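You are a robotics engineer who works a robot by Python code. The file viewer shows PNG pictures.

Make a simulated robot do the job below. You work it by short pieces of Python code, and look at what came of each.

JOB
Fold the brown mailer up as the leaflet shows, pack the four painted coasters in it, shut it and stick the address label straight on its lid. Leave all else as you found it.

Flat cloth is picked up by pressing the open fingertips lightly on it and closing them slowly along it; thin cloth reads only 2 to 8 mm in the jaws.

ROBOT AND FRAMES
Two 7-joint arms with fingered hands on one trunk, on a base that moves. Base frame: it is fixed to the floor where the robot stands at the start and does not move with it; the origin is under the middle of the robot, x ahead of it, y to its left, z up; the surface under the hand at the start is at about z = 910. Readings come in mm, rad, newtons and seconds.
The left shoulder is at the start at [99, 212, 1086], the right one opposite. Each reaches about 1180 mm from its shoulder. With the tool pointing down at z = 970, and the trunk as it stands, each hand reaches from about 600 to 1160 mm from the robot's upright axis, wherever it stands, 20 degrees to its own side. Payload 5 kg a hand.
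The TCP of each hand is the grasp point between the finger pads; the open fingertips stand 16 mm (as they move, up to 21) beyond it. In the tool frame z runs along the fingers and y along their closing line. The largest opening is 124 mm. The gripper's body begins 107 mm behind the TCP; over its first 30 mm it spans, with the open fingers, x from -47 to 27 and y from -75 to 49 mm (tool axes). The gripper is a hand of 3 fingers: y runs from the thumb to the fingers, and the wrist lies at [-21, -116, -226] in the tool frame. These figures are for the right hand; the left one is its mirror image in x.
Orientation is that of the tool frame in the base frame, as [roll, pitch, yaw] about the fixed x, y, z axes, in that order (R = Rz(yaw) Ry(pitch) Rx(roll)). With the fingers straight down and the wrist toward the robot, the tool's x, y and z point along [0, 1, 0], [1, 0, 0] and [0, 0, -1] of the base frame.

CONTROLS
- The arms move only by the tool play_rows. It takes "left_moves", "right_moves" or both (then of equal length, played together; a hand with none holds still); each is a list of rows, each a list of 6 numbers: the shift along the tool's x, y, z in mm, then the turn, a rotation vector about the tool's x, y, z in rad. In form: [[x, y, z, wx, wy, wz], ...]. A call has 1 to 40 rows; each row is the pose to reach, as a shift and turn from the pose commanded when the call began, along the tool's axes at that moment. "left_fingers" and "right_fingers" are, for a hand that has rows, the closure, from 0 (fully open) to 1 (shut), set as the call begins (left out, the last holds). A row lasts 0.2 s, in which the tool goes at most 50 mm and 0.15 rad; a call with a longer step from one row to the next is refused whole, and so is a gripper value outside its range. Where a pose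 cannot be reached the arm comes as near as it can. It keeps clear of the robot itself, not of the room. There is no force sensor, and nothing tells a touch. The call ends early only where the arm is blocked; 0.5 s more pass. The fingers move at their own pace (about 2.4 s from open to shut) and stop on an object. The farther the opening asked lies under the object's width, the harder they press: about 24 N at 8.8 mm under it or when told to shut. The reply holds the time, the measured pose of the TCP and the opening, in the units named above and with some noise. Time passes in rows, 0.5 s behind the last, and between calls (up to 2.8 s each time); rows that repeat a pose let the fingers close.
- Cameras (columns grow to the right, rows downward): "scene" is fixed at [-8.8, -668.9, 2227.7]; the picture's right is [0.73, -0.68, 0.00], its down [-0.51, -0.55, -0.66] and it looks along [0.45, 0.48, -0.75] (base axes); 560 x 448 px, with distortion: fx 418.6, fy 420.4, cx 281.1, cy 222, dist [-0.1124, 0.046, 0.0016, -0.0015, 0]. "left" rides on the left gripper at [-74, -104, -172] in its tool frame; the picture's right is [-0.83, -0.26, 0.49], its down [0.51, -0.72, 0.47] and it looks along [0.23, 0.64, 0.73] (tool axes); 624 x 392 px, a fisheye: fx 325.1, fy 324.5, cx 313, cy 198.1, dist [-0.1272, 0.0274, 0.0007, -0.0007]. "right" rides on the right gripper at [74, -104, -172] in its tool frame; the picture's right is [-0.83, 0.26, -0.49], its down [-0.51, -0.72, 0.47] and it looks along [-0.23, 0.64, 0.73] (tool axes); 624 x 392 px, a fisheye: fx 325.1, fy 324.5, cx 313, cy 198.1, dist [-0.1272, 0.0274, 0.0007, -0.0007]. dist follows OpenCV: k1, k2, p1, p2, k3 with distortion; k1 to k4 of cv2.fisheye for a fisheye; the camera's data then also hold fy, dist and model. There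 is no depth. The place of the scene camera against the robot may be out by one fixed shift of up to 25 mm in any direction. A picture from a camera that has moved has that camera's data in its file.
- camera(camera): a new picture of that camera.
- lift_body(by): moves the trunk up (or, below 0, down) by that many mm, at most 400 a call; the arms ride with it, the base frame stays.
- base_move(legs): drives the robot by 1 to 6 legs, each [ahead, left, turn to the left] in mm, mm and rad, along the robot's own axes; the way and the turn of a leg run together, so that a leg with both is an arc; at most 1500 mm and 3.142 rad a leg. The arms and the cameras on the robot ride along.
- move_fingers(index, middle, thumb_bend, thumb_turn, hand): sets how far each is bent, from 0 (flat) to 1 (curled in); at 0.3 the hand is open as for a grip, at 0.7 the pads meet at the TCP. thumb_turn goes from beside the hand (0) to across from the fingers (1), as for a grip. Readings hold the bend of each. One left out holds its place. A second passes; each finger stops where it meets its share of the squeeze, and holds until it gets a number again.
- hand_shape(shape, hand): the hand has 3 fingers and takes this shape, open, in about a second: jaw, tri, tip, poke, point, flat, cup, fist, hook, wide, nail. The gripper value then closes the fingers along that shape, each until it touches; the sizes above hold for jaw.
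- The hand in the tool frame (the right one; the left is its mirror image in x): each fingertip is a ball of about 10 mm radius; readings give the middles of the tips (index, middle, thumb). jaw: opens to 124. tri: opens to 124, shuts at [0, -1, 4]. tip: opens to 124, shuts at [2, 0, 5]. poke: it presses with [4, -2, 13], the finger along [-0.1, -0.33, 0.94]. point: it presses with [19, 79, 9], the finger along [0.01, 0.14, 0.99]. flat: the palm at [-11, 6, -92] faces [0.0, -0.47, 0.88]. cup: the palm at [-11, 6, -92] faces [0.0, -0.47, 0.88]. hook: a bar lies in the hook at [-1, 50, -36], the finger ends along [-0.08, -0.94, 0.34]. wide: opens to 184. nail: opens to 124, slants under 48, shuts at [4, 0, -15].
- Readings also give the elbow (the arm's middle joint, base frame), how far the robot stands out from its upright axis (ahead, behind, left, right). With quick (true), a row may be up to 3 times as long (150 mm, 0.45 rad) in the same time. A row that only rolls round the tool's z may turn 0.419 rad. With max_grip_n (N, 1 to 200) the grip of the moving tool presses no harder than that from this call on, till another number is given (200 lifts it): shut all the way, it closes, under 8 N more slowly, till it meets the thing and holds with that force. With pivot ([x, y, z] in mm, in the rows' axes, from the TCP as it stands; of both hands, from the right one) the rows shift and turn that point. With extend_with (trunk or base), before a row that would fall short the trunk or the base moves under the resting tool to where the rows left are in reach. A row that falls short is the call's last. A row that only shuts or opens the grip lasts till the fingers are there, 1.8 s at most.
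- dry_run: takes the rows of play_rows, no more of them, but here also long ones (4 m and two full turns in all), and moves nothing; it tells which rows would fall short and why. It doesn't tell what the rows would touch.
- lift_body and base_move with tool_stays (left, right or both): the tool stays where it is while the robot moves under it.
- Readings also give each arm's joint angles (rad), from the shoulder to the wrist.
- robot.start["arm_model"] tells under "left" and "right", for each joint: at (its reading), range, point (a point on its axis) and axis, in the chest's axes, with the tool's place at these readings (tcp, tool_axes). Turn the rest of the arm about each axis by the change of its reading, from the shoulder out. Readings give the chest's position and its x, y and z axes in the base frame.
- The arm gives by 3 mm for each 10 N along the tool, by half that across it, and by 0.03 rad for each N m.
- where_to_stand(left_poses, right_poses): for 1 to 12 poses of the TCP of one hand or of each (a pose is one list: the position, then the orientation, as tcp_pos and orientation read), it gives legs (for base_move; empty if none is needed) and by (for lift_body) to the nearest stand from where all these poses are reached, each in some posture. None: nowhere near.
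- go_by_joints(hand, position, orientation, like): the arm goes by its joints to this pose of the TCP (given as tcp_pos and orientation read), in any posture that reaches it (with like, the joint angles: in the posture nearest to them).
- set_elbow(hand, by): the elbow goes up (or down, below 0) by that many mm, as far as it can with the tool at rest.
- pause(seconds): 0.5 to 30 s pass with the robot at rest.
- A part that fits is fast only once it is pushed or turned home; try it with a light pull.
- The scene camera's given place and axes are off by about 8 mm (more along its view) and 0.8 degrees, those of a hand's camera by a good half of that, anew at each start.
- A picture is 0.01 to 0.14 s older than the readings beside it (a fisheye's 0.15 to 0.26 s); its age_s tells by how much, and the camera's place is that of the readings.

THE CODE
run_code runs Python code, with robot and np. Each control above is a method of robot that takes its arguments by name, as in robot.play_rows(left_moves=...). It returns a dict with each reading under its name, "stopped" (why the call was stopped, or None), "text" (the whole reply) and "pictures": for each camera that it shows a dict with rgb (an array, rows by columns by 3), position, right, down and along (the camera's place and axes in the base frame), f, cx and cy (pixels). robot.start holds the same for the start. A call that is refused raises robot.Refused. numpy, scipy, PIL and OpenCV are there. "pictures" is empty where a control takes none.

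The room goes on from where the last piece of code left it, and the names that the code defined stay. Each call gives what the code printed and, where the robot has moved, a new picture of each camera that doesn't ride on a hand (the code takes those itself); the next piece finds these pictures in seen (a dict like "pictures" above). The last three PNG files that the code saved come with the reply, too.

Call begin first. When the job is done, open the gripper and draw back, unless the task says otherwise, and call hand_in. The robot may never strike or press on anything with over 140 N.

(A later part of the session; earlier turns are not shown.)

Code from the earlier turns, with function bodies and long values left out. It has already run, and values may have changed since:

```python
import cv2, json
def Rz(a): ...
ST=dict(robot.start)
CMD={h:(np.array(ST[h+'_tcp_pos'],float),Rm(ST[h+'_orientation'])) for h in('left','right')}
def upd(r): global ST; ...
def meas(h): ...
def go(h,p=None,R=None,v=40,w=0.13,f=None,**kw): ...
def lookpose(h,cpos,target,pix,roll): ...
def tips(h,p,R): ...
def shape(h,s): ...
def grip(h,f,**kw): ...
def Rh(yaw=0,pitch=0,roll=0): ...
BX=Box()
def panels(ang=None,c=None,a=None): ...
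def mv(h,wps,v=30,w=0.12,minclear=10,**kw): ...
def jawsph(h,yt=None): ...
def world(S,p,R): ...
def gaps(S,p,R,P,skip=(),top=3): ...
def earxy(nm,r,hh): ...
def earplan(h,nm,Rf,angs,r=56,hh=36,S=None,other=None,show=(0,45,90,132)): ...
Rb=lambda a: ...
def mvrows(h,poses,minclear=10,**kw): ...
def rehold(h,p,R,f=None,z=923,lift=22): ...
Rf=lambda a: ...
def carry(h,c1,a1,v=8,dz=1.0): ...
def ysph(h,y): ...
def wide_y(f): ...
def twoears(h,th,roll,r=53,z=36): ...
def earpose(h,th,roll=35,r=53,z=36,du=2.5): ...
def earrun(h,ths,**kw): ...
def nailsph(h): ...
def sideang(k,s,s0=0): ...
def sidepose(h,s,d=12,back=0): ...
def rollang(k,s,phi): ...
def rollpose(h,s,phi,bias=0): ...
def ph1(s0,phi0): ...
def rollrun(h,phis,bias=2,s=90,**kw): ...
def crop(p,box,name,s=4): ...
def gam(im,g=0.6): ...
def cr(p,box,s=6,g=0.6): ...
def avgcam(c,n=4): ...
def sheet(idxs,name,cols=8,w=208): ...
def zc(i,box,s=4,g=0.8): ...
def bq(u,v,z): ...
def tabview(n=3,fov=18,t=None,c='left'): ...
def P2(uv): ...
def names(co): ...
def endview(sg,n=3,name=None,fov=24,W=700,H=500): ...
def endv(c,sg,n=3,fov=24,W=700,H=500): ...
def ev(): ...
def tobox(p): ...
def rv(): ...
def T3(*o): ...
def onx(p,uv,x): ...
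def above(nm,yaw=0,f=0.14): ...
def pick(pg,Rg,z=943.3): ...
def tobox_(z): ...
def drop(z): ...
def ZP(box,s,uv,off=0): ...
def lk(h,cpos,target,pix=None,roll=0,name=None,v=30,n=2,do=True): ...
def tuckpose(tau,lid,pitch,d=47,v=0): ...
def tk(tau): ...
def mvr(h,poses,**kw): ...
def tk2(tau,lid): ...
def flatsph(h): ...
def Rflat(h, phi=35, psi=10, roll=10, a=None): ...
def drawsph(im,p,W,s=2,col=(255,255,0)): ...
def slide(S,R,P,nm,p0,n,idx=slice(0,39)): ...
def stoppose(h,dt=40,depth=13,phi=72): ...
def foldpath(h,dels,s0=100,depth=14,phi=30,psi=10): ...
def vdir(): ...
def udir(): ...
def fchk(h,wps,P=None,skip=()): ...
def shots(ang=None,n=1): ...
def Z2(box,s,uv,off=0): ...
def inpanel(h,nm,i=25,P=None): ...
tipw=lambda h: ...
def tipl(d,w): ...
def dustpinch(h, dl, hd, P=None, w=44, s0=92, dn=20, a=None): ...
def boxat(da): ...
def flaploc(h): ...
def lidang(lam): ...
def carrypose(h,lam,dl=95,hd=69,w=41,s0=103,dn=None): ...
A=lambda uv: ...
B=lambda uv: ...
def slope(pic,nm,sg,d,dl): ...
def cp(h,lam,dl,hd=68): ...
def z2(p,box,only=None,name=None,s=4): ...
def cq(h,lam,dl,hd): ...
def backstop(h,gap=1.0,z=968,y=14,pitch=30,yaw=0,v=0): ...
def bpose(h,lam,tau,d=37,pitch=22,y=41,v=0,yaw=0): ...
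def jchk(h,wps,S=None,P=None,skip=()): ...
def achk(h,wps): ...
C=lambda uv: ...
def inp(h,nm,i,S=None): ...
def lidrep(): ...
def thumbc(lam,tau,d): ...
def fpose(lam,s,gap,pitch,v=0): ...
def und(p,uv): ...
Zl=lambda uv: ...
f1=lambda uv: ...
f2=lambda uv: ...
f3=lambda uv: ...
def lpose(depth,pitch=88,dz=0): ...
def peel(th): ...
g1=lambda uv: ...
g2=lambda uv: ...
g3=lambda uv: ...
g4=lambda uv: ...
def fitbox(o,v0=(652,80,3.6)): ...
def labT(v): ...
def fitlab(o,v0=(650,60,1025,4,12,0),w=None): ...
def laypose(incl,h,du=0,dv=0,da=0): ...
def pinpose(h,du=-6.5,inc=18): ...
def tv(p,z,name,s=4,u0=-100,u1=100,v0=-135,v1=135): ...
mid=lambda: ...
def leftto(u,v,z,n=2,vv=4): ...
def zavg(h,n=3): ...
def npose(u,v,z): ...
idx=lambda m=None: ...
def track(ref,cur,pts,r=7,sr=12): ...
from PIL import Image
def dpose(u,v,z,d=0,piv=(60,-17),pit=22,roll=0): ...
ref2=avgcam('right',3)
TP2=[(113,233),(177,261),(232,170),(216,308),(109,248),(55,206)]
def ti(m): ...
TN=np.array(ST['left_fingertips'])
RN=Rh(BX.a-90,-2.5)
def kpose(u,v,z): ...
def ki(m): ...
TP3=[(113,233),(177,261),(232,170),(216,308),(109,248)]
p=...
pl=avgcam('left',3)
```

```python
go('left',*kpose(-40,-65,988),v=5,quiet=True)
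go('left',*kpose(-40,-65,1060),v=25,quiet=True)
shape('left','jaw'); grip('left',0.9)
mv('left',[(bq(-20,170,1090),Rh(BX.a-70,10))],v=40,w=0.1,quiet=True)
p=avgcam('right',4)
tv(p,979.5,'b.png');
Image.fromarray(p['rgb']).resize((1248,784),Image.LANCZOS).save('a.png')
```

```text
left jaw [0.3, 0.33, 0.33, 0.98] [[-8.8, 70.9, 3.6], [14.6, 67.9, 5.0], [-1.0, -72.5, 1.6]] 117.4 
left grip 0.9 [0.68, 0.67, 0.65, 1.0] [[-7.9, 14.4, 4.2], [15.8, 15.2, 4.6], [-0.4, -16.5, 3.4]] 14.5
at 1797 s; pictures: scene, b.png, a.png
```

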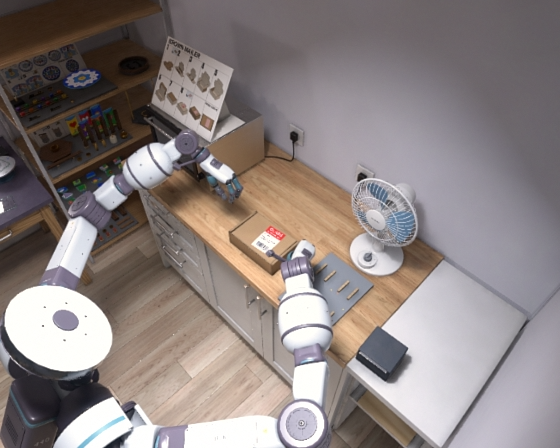

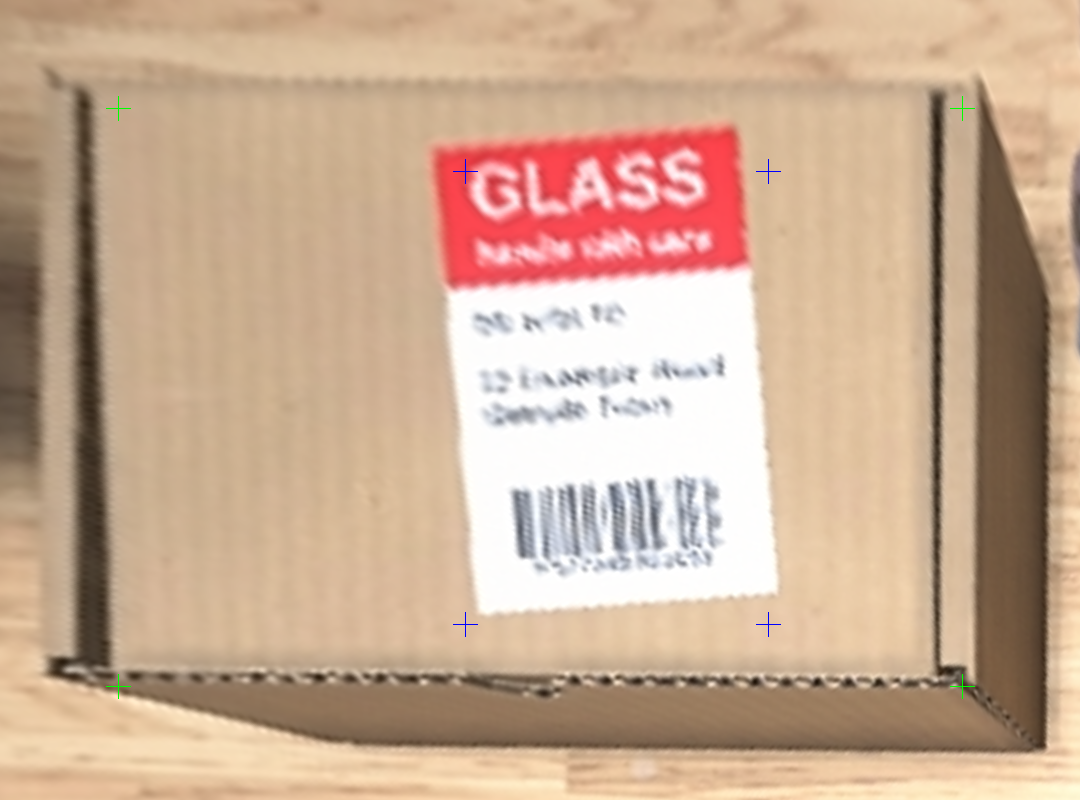

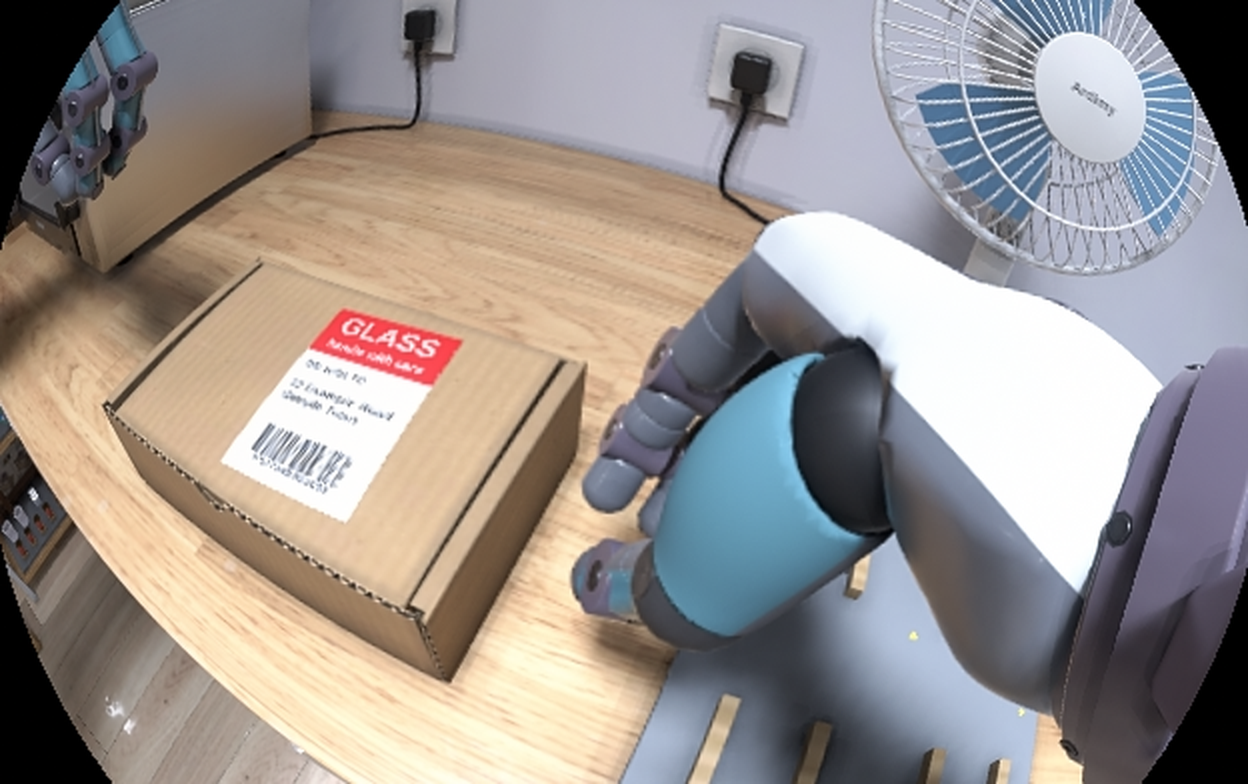

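```python
tg=bq(0,0,979)
for cp in ([600,20,1210],[610,40,1220],[590,0,1200]):
    lk('right',cp,tg,do=False)
print(CMD['right'][0],CMD['left'][0])
```

```text
look right [ 635.  -26. 1005.] z [-0.31  0.17 -0.93] ik 0.0 [ 2.52  0.41 -1.8   1.33  1.7  -1.27  1.04] ('coasters', 151, 15) [(3, 'rR', 25), (3, 'sR', 25), (5, 'iR', 25)]
look right [ 625.  -23. 1016.] z [-0.36  0.15 -0.92] ik 0.0 [ 2.55  0.36 -1.82  1.29  1.73 -1.39  1.15] ('coasters', 166, 15) [(15, 'rR', 25), (15, 'sR', 25), (16, 'iR', 25)]
look right [643. -28. 995.] z [-0.26  0.21 -0.94] ik 0.0 [ 2.49  0.46 -1.78  1.37  1.68 -1.16  0.97] ('coasters', 138, 15) [(-6, 'rR', 25), (-6, 'sR', 25), (-2, 'lid', 12)]
[ 638.132  -86.483 1003.659] [ 619.371  244.655 1090.   ]
at 1797 s; pictures: none, as the robot has not moved
```

```python
mv('left',[(bq(-60,200,1120),Rh(BX.a-60,10))],v=40,w=0.1,quiet=True)
mv('right',[(CMD['right'][0]+[0,0,50],None)],v=30,quiet=True)
P_,R_=lookpose('right',np.array([612,40,1235.]),tg,(186,196),0)
print(achk('right',[(P_,R_)]))
pt=lk('right',[612,40,1235],tg,n=6)
im=tv(pt,979.0,'b.png')
Image.fromarray(pt['rgb']).resize((1248,784),Image.LANCZOS).save('a.png')
```

```text
212
look right [ 623.  -24. 1032.] z [-0.37  0.15 -0.92] ik 0.0 [ 2.57  0.35 -1.82  1.27  1.76 -1.42  1.13] ('fan', 166, 15) [(30, 'lid', 12), (30, 'rR', 25), (30, 'sR', 25)]
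at 1801 s; pictures: scene, b.png, a.png
```

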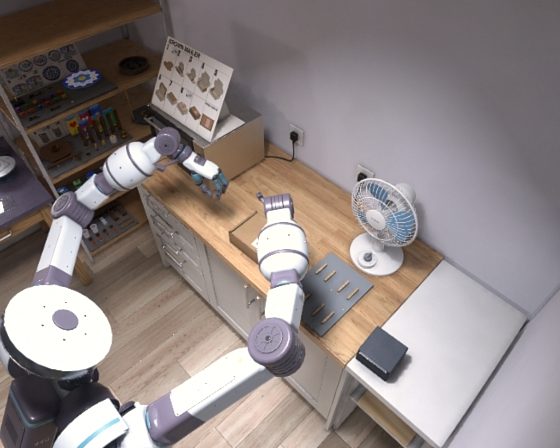

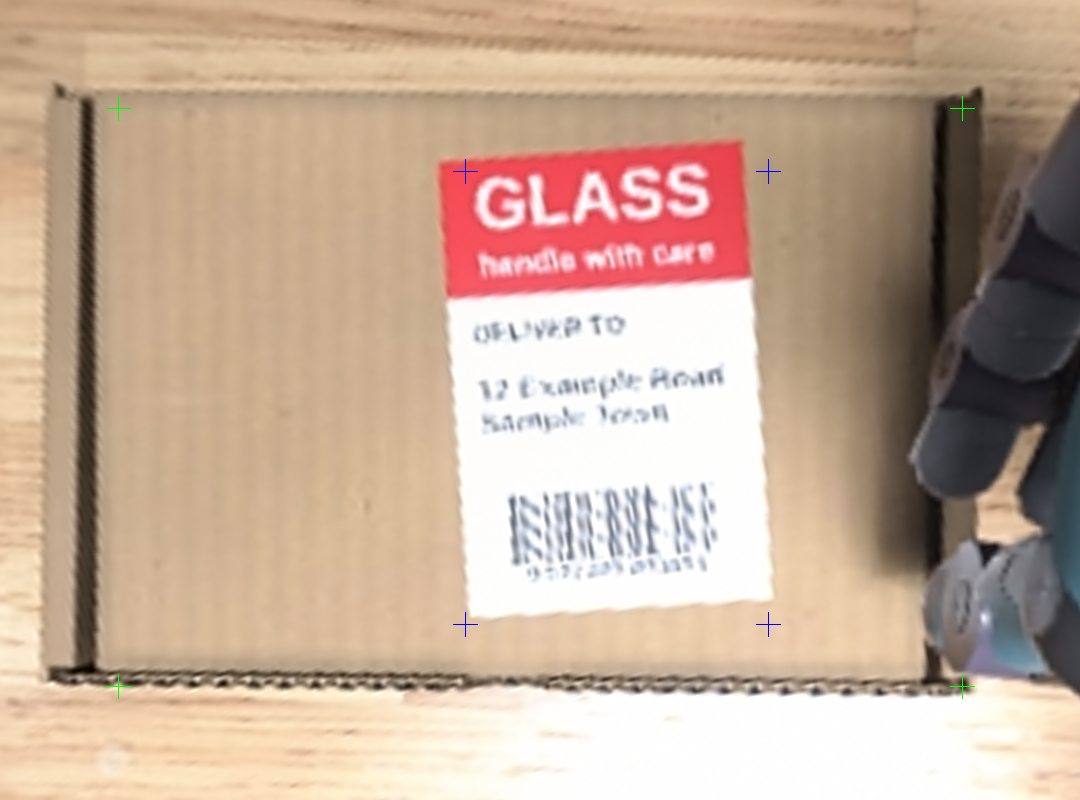

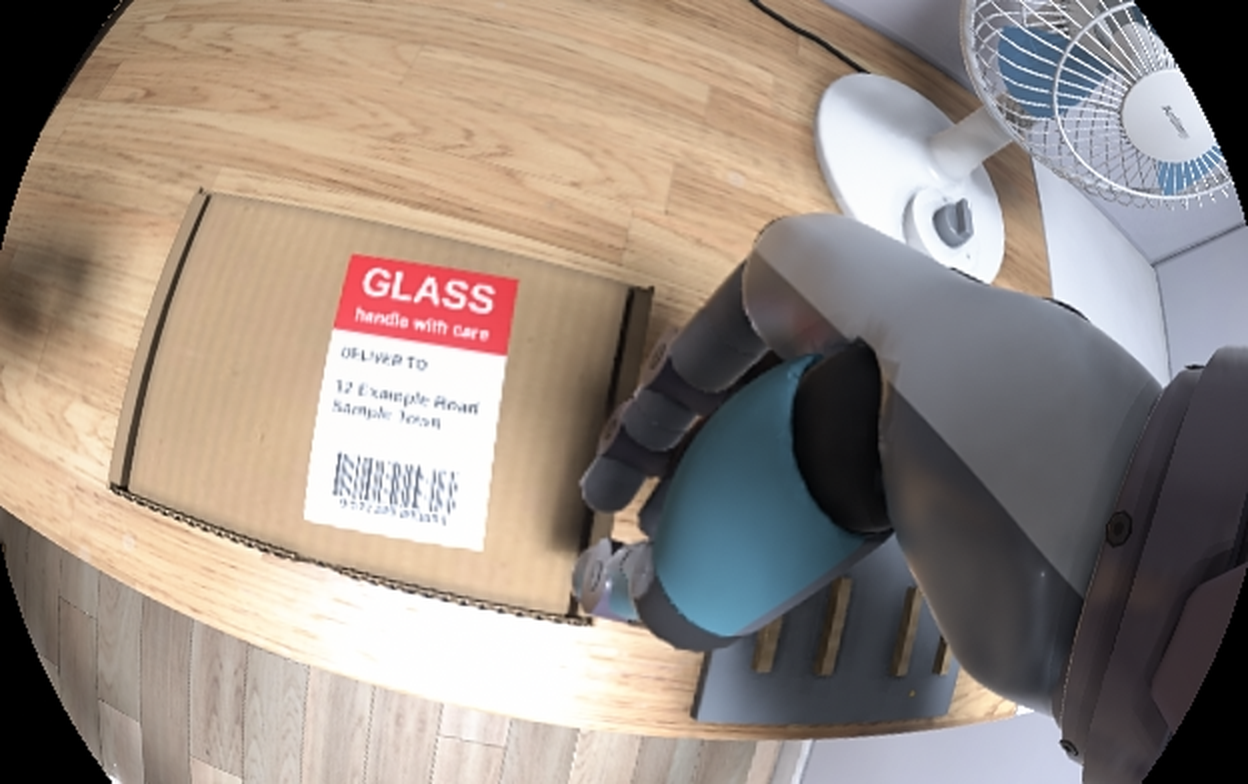

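```python
from scipy import ndimage as ndi
def edge(G,a,b,hw=14,sign=1,n=60):
    a=np.array(a,float);b=np.array(b,float);d=(b-a)/np.linalg.norm(b-a);nn=np.array([-d[1],d[0]]);pts=[]
    for t in np.linspace(0,1,n):
        c=a+(b-a)*t; s=np.arange(-hw,hw+.01,.25); q=c+np.outer(s,nn)
        pr=ndi.map_coordinates(G,[q[:,1],q[:,0]],order=1); g=sign*np.gradient(pr); pts.append(c+nn*s[np.argmax(g)])
    pts=np.array(pts); vx,vy,x0,y0=cv2.fitLine(pts.astype(np.float32),cv2.DIST_HUBER,0,.01,.01).ravel()
    ang=(-np.degrees(np.arctan2(vy,vx))+45)%90-45
    return round(float(ang),2),round(float(x0),1),round(float(y0),1)
G=ndi.gaussian_filter(im.astype(float),(2,2,0))
Gg=G[...,1]; Gr=G[...,0]-G[...,1]; Gy=G.mean(2)
print('label L',edge(Gg,(449,310),(469,600),sign=-1),'R',edge(Gg,(752,295),(772,585),sign=1))
print('label near',edge(Gg,(490,617),(750,601),sign=-1),'far',edge(Gr,(485,158),(725,142),sign=1),'band',edge(Gg,(465,297),(735,279),sign=1))
print('lid L',edge(Gy,(94,130),(96,650),hw=8,sign=-1),'R',edge(Gy,(932,125),(931,330),hw=8,sign=1))
print('front',edge(Gy,(140,672),(900,685),hw=10,sign=-1),'back',edge(Gy,(140,91),(900,95),hw=8,sign=-1))
print('outer L',edge(Gy,(47,130),(43,650),hw=8,sign=1))
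```

```text
label L (4.03, 457.5, 454.9) R (3.91, 762.0, 440.9)
label near (3.79, 618.4, 608.4) far (4.07, 605.0, 150.0) band (3.86, 599.8, 288.1)
lid L (0.38, 94.9, 356.5) R (-1.15, 932.1, 227.0)
front (-0.72, 530.6, 674.6) back (-0.38, 726.1, 92.9)
outer L (-0.67, 42.5, 391.0)
at 1801 s; pictures: none, as the robot has not moved
```

```python
P_,R_=lookpose('right',np.array([530,-110,1200.]),bq(0,-20,979),(170,215),0)
print(P_.round(),gaps(jawsph('right'),P_,R_,panels()))
mv('right',[(P_,R_)],v=30,quiet=True)
grip('left',0.72,max_grip_n=20); upd(robot.pause(seconds=0.5))
TL=np.array(ST['left_fingertips']); print(TL)
LC=np.array([5.2,-17.4]); LA=3.9
RP=Rh(BX.a+LA-90,1.2,2.0)
def ppose(s,t,dz):
    uv=LC+Rz(LA)[:2,:2]@np.array([s,t]); zc_=988+(uv[0]+40)*3.5/94
    c=TL.mean(0)*np.array([0,0,1])
    return bq(uv[0],uv[1],zc_+dz)-RP@c,RP
print([tobox(x).round(1).tolist() for x in tips('left',*ppose(0,0,0))])
wps=[ppose(0,0,80),ppose(0,0,8)]
print(achk('left',wps))
mv('left',wps,v=35,w=0.1,quiet=True)
def press(s,t,tgt=3.0,dmax=-7):
    go('left',*ppose(s,t,6),v=20,quiet=True)
    d0=zavg('left',2)[2]-CMD['left'][0][2]
    dz=-2.5
    while True:
        go('left',*ppose(s,t,dz),v=6,quiet=True)
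        d=zavg('left',2)[2]-CMD['left'][0][2]-d0
        if d>=tgt or dz<=dmax: break
        dz-=1.2
    print('press',s,t,'dz',round(dz,1),'give',round(d,1),'level',round(dz+d,1))
    return d
press(0,0)
p=avgcam('right',2); Image.fromarray(p['rgb']).resize((1248,784),Image.LANCZOS).save('a.png')
go('left',*ppose(0,0,6),v=10,quiet=True)
```

```text
[ 645.  -87. 1021.] [(44, 'rR', 12), (44, 'sR', 12), (49, 'iR', 12)]
left grip 0.72 [0.59, 0.59, 0.59, 1.0] [[-8.8, 26.5, 4.7], [15.8, 26.8, 5.0], [0.3, -27.7, 2.8]] 34.9
[[ -8.8  26.5   4.7]
 [ 15.8  26.8   5. ]
 [  0.3 -27.7   2.8]]
[[-1.8, -44.4, 989.4], [22.8, -43.1, 990.0], [3.6, 10.3, 990.5]]
157
press 0 0 dz -2.5 give 6.7 level 4.2
at 1811 s; pictures: scene, a.png
```

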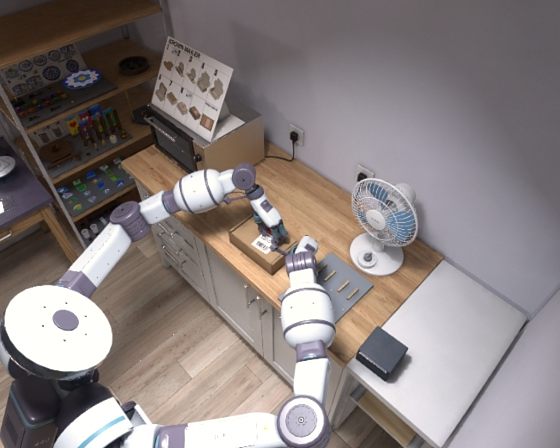

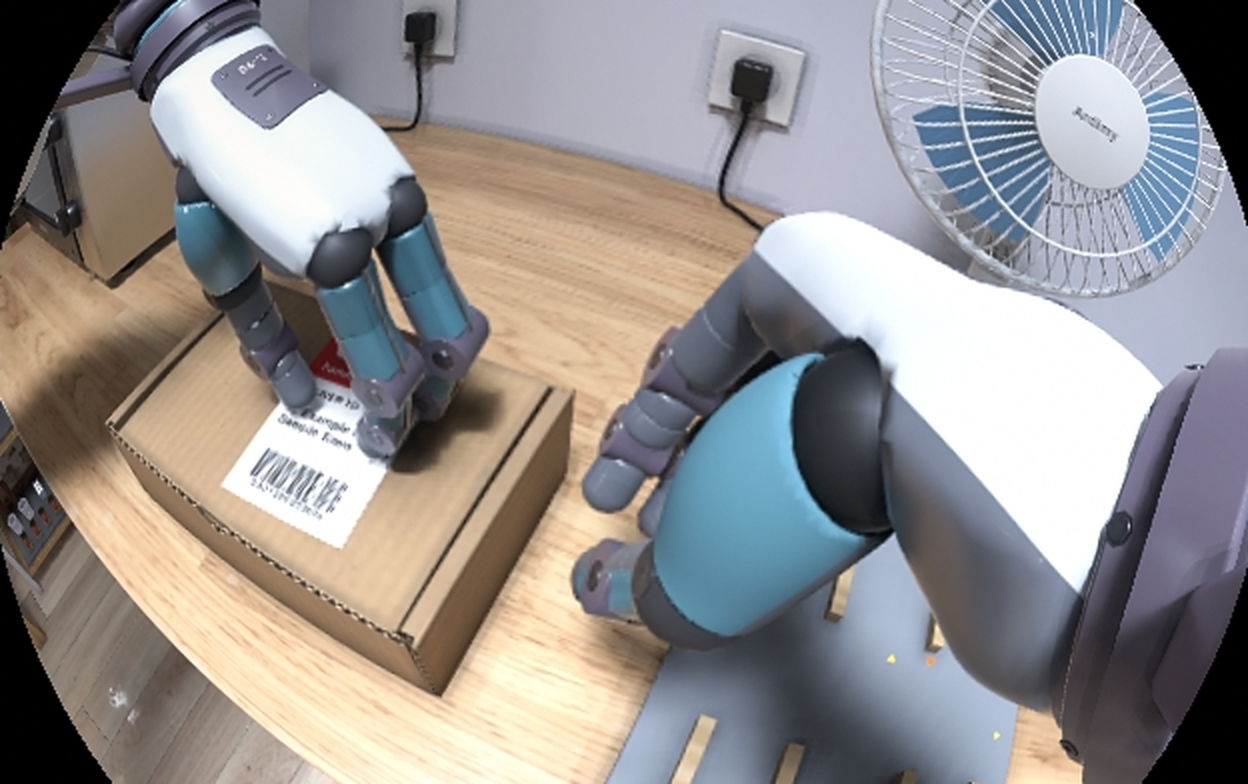

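```python
def press(s,t,tgt=3.0,dmax=-5):
    go('left',*ppose(s,t,12),v=20,quiet=True)
    d0=zavg('left',2)[2]-CMD['left'][0][2]
    dz=1.0
    while True:
        go('left',*ppose(s,t,dz),v=8,quiet=True)
        d=zavg('left',2)[2]-CMD['left'][0][2]-d0
        if d>=tgt or dz<=dmax: break
        dz-=1.2
    print('press',s,t,'d0',round(d0,1),'dz',round(dz,1),'give',round(d,1),'level',round(dz+d+d0,1))
    go('left',*ppose(s,t,12),v=15,quiet=True)
go('left',*ppose(0,0,12),v=15,quiet=True)
for s in (20,34,46,-20,-40): press(s,0)
grip('left',0.92); upd(robot.pause(seconds=0.5))
for s in (-38,-13,12,38): press(s,0)
go('left',*ppose(38,0,70),v=25,quiet=True)
p=avgcam('right',2); Image.fromarray(p['rgb']).resize((1248,784),Image.LANCZOS).save('a.png')
```

```text
press 20 0 d0 -2.6 dz 1.0 give 3.3 level 1.8
press 34 0 d0 -4.9 dz 1.0 give 5.5 level 1.7
press 46 0 d0 -2.3 dz -0.2 give 4.9 level 2.4
press -20 0 d0 0.2 dz 1.0 give 3.3 level 4.5
press -40 0 d0 -0.5 dz -1.4 give 4.0 level 2.1
left grip 0.92 [0.68, 0.67, 0.66, 1.0] [[-8.5, 13.6, 5.0], [16.3, 13.6, 5.0], [-0.1, -14.9, 3.0]] 10.9
press -38 0 d0 -0.8 dz -1.4 give 4.2 level 2.0
press -13 0 d0 -3.1 dz 1.0 give 4.6 level 2.5
press 12 0 d0 -0.2 dz -0.2 give 3.6 level 3.3
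press 38 0 d0 -0.5 dz -1.4 give 3.4 level 1.5
at 1868 s; pictures: scene, a.png
```

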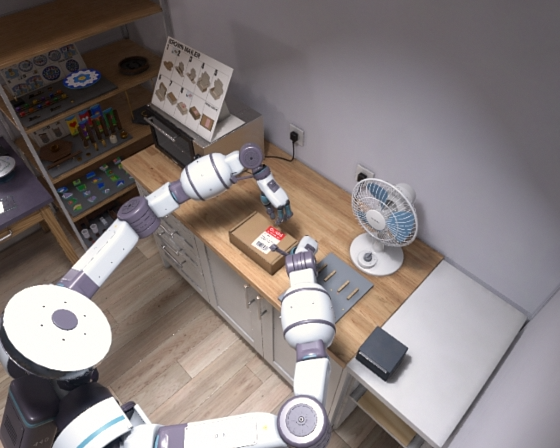

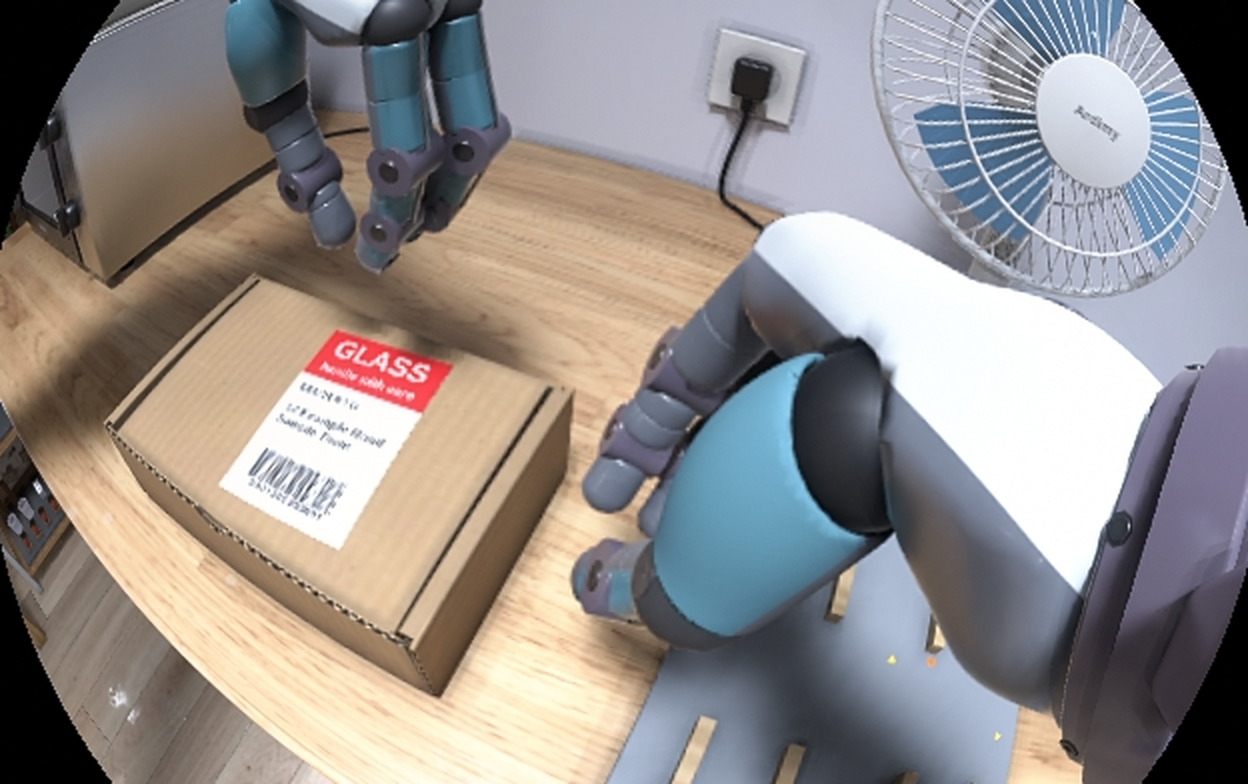

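```python
grip('left',0.72); upd(robot.pause(seconds=0.5))
for s in (34,18):
    go('left',*ppose(s,0,12),v=25,quiet=True)
    go('left',*ppose(s,0,-1.8),v=8,quiet=True)
    print(s,(zavg('left',3)[2]-CMD['left'][0][2]).round(1))
    go('left',*ppose(s,0,12),v=15,quiet=True)
go('left',*ppose(18,0,90),v=30,quiet=True)
grip('left',0.0,max_grip_n=200)
wps=[(np.array([560,250,1120.]),Rh(-45,15))]
print(achk('left',wps)); mv('left',wps,v=40,w=0.1,quiet=True)
p=avgcam('right',4); Image.fromarray(p['rgb']).resize((1248,784),Image.LANCZOS).save('a.png')
pl=avgcam('left',4); Image.fromarray(pl['rgb']).resize((1248,784),Image.LANCZOS).save('c.png')
```

```text
left grip 0.72 [0.59, 0.59, 0.6, 1.0] [[-8.2, 26.9, 5.8], [15.7, 27.8, 5.4], [0.6, -27.8, 3.0]] 33.3
34 3.4
18 3.6
left grip 0.0 [0.3, 0.3, 0.33, 0.98] [[-8.5, 70.6, 3.6], [15.9, 71.0, 4.6], [0.4, -71.8, 2.3]] 118.6
191
at 1886 s; pictures: scene, a.png, c.png
```

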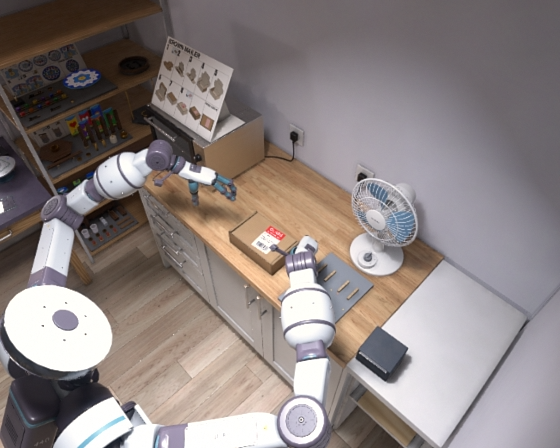

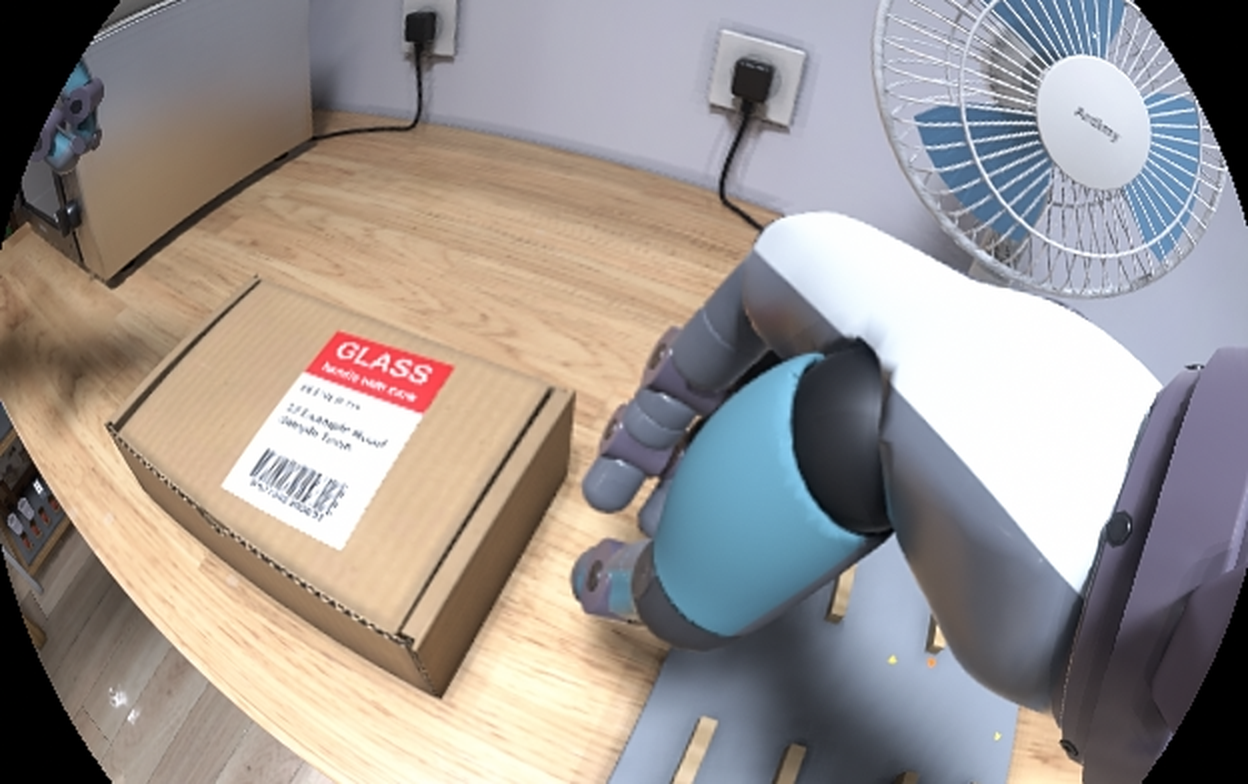

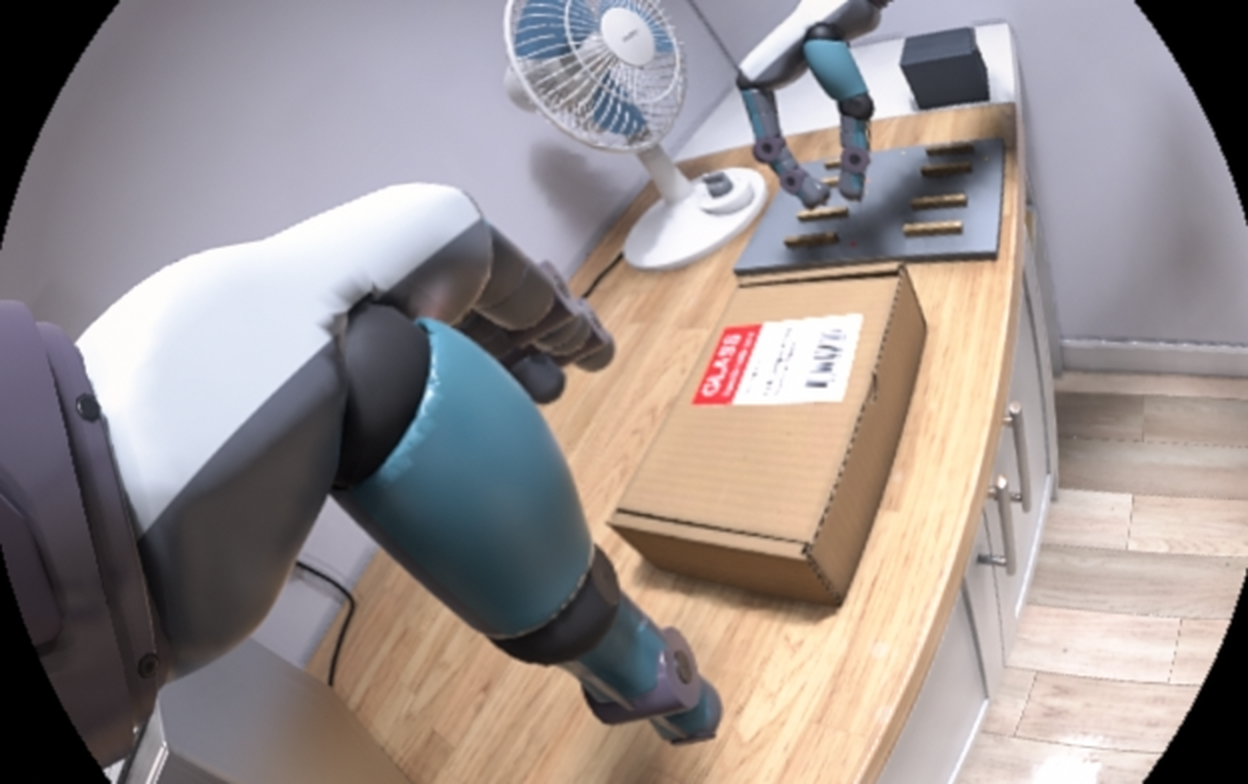

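```python
mv('right',[(CMD['right'][0]+[-20,0,90],None)],v=40,quiet=True)
grip('right',0.0,max_grip_n=200)
wps=[(np.array([520,-130,1130.]),None)]
print(achk('right',wps)); mv('right',wps,v=40,w=0.1,quiet=True)
upd(robot.pause(seconds=10))
s1=avgcam('scene',3); s0=robot.start['pictures']['scene']['rgb']
A=np.vstack([cv2.resize(x[30:400,100:480],None,fx=2.2,fy=2.2,interpolation=cv2.INTER_CUBIC) for x in (np.asarray(s0),)])
B=cv2.resize(s1['rgb'][30:400,100:480],None,fx=2.2,fy=2.2,interpolation=cv2.INTER_CUBIC)
Image.fromarray(np.hstack([A,B]).astype(np.uint8)).save('b.png')
p=avgcam('right',4); Image.fromarray(p['rgb']).resize((1248,784),Image.LANCZOS).save('a.png')
pl=avgcam('left',4); Image.fromarray(pl['rgb']).resize((1248,784),Image.LANCZOS).save('c.png')
print(meas('left')[0],meas('right')[0],ST['left_gripper_width'],ST['right_gripper_width'])
```

```text
right grip 0.0 [0.3, 0.3, 0.34, 0.97] [[8.7, 72.1, 4.4], [-16.0, 71.9, 4.6], [0.9, -70.9, 2.3]] 115.6
355
[ 562.8  251.8 1120.3] [ 517.8 -128.5 1132.9] 118.6 115.6
at 1906 s; pictures: scene, b.png, a.png, c.png
```

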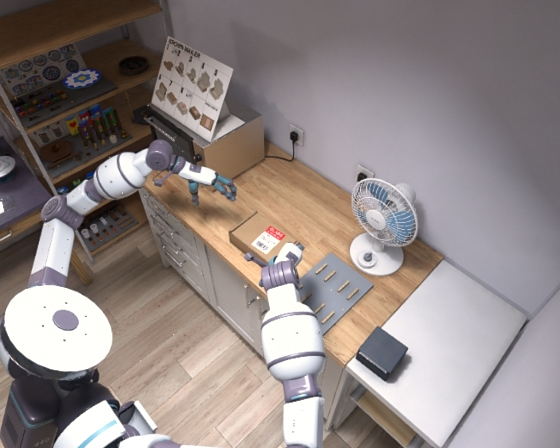

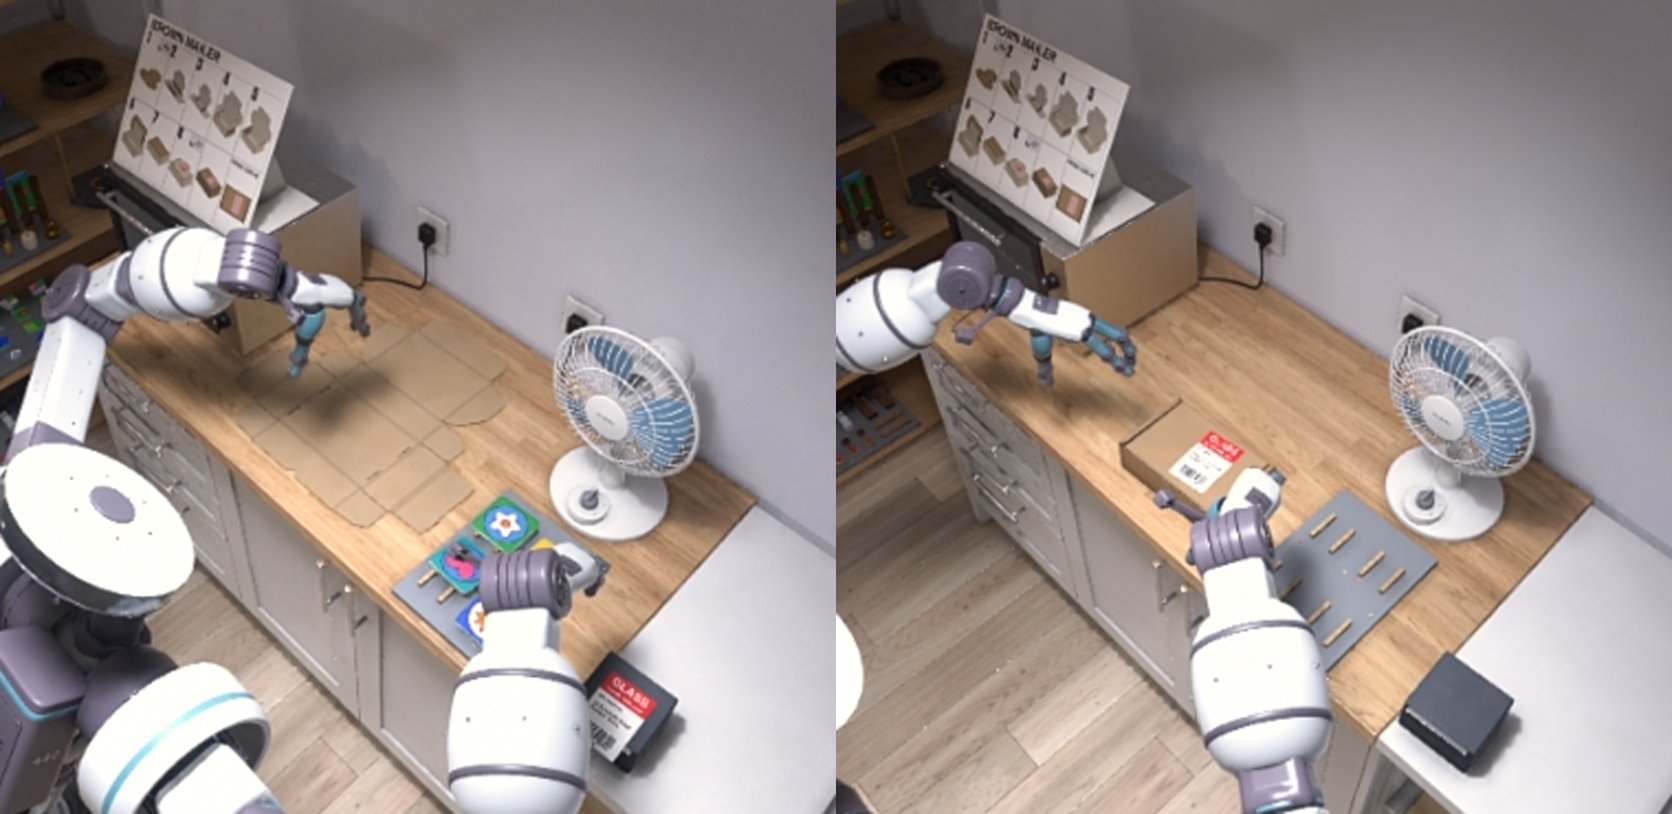

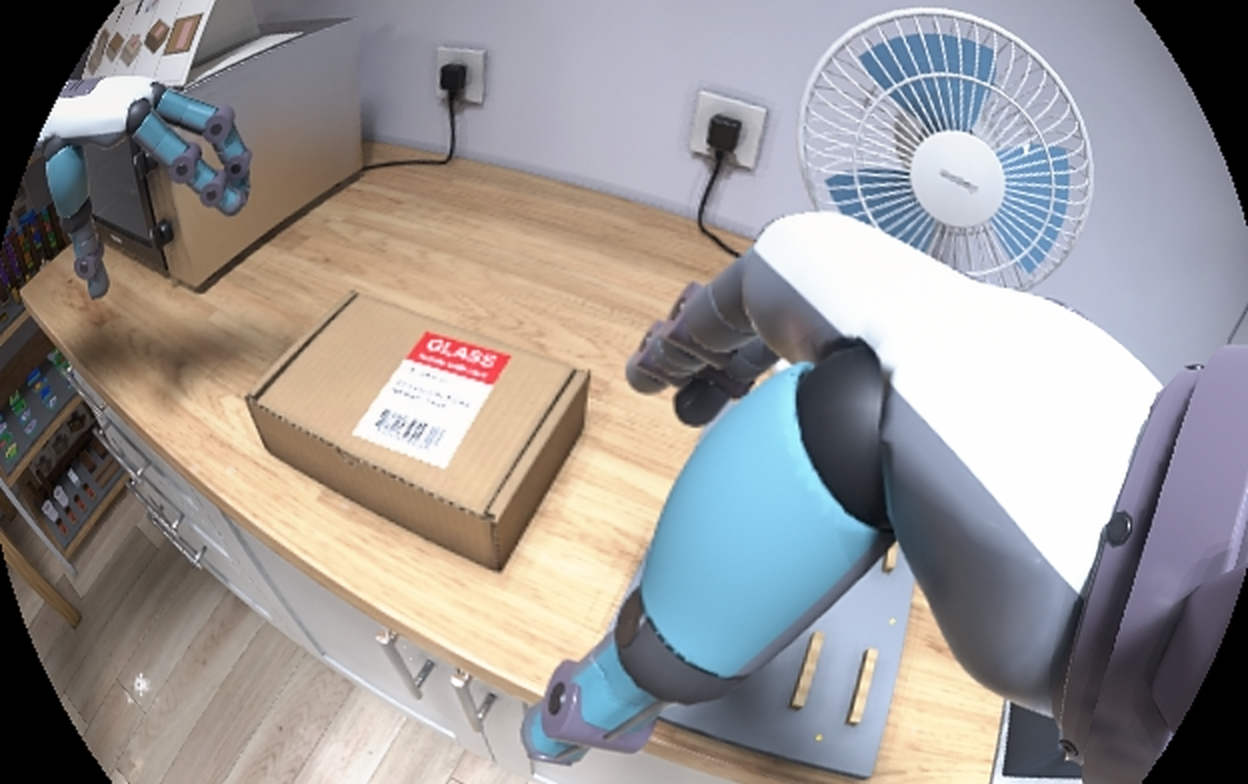

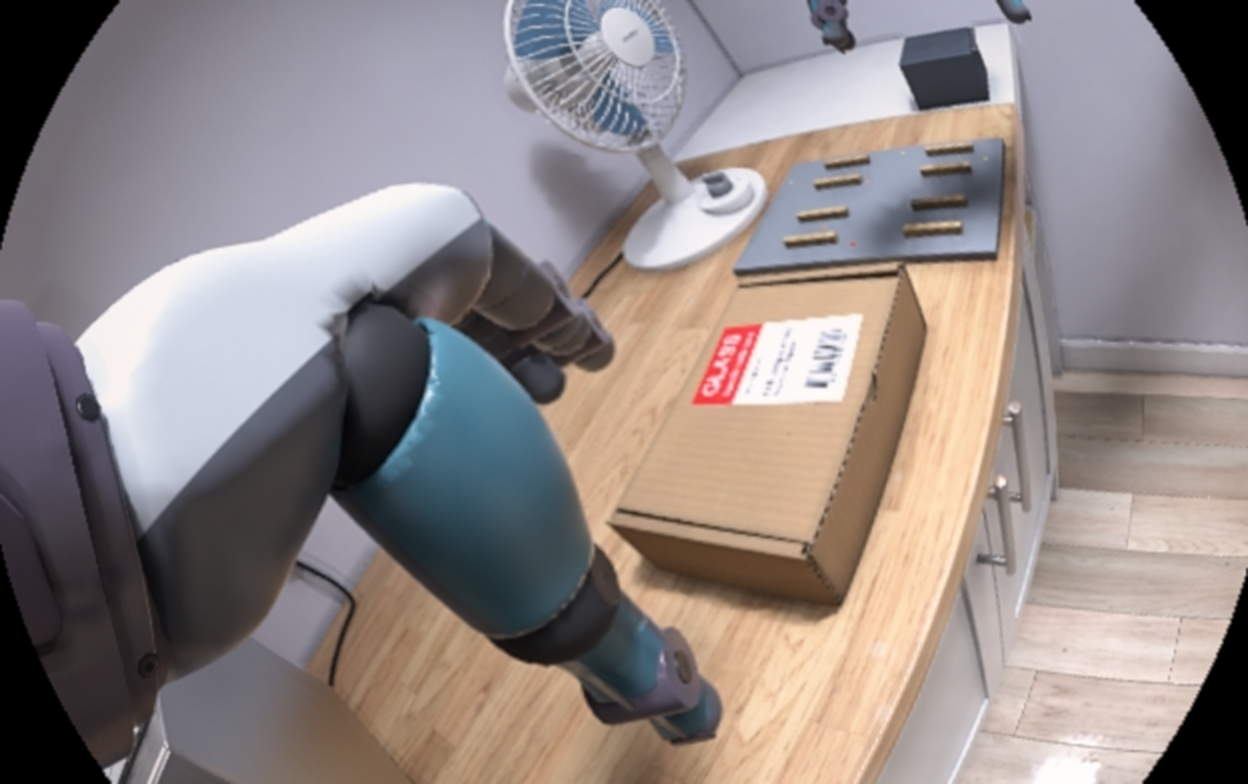

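Request:
hand_in()

```text
Handed in.
```

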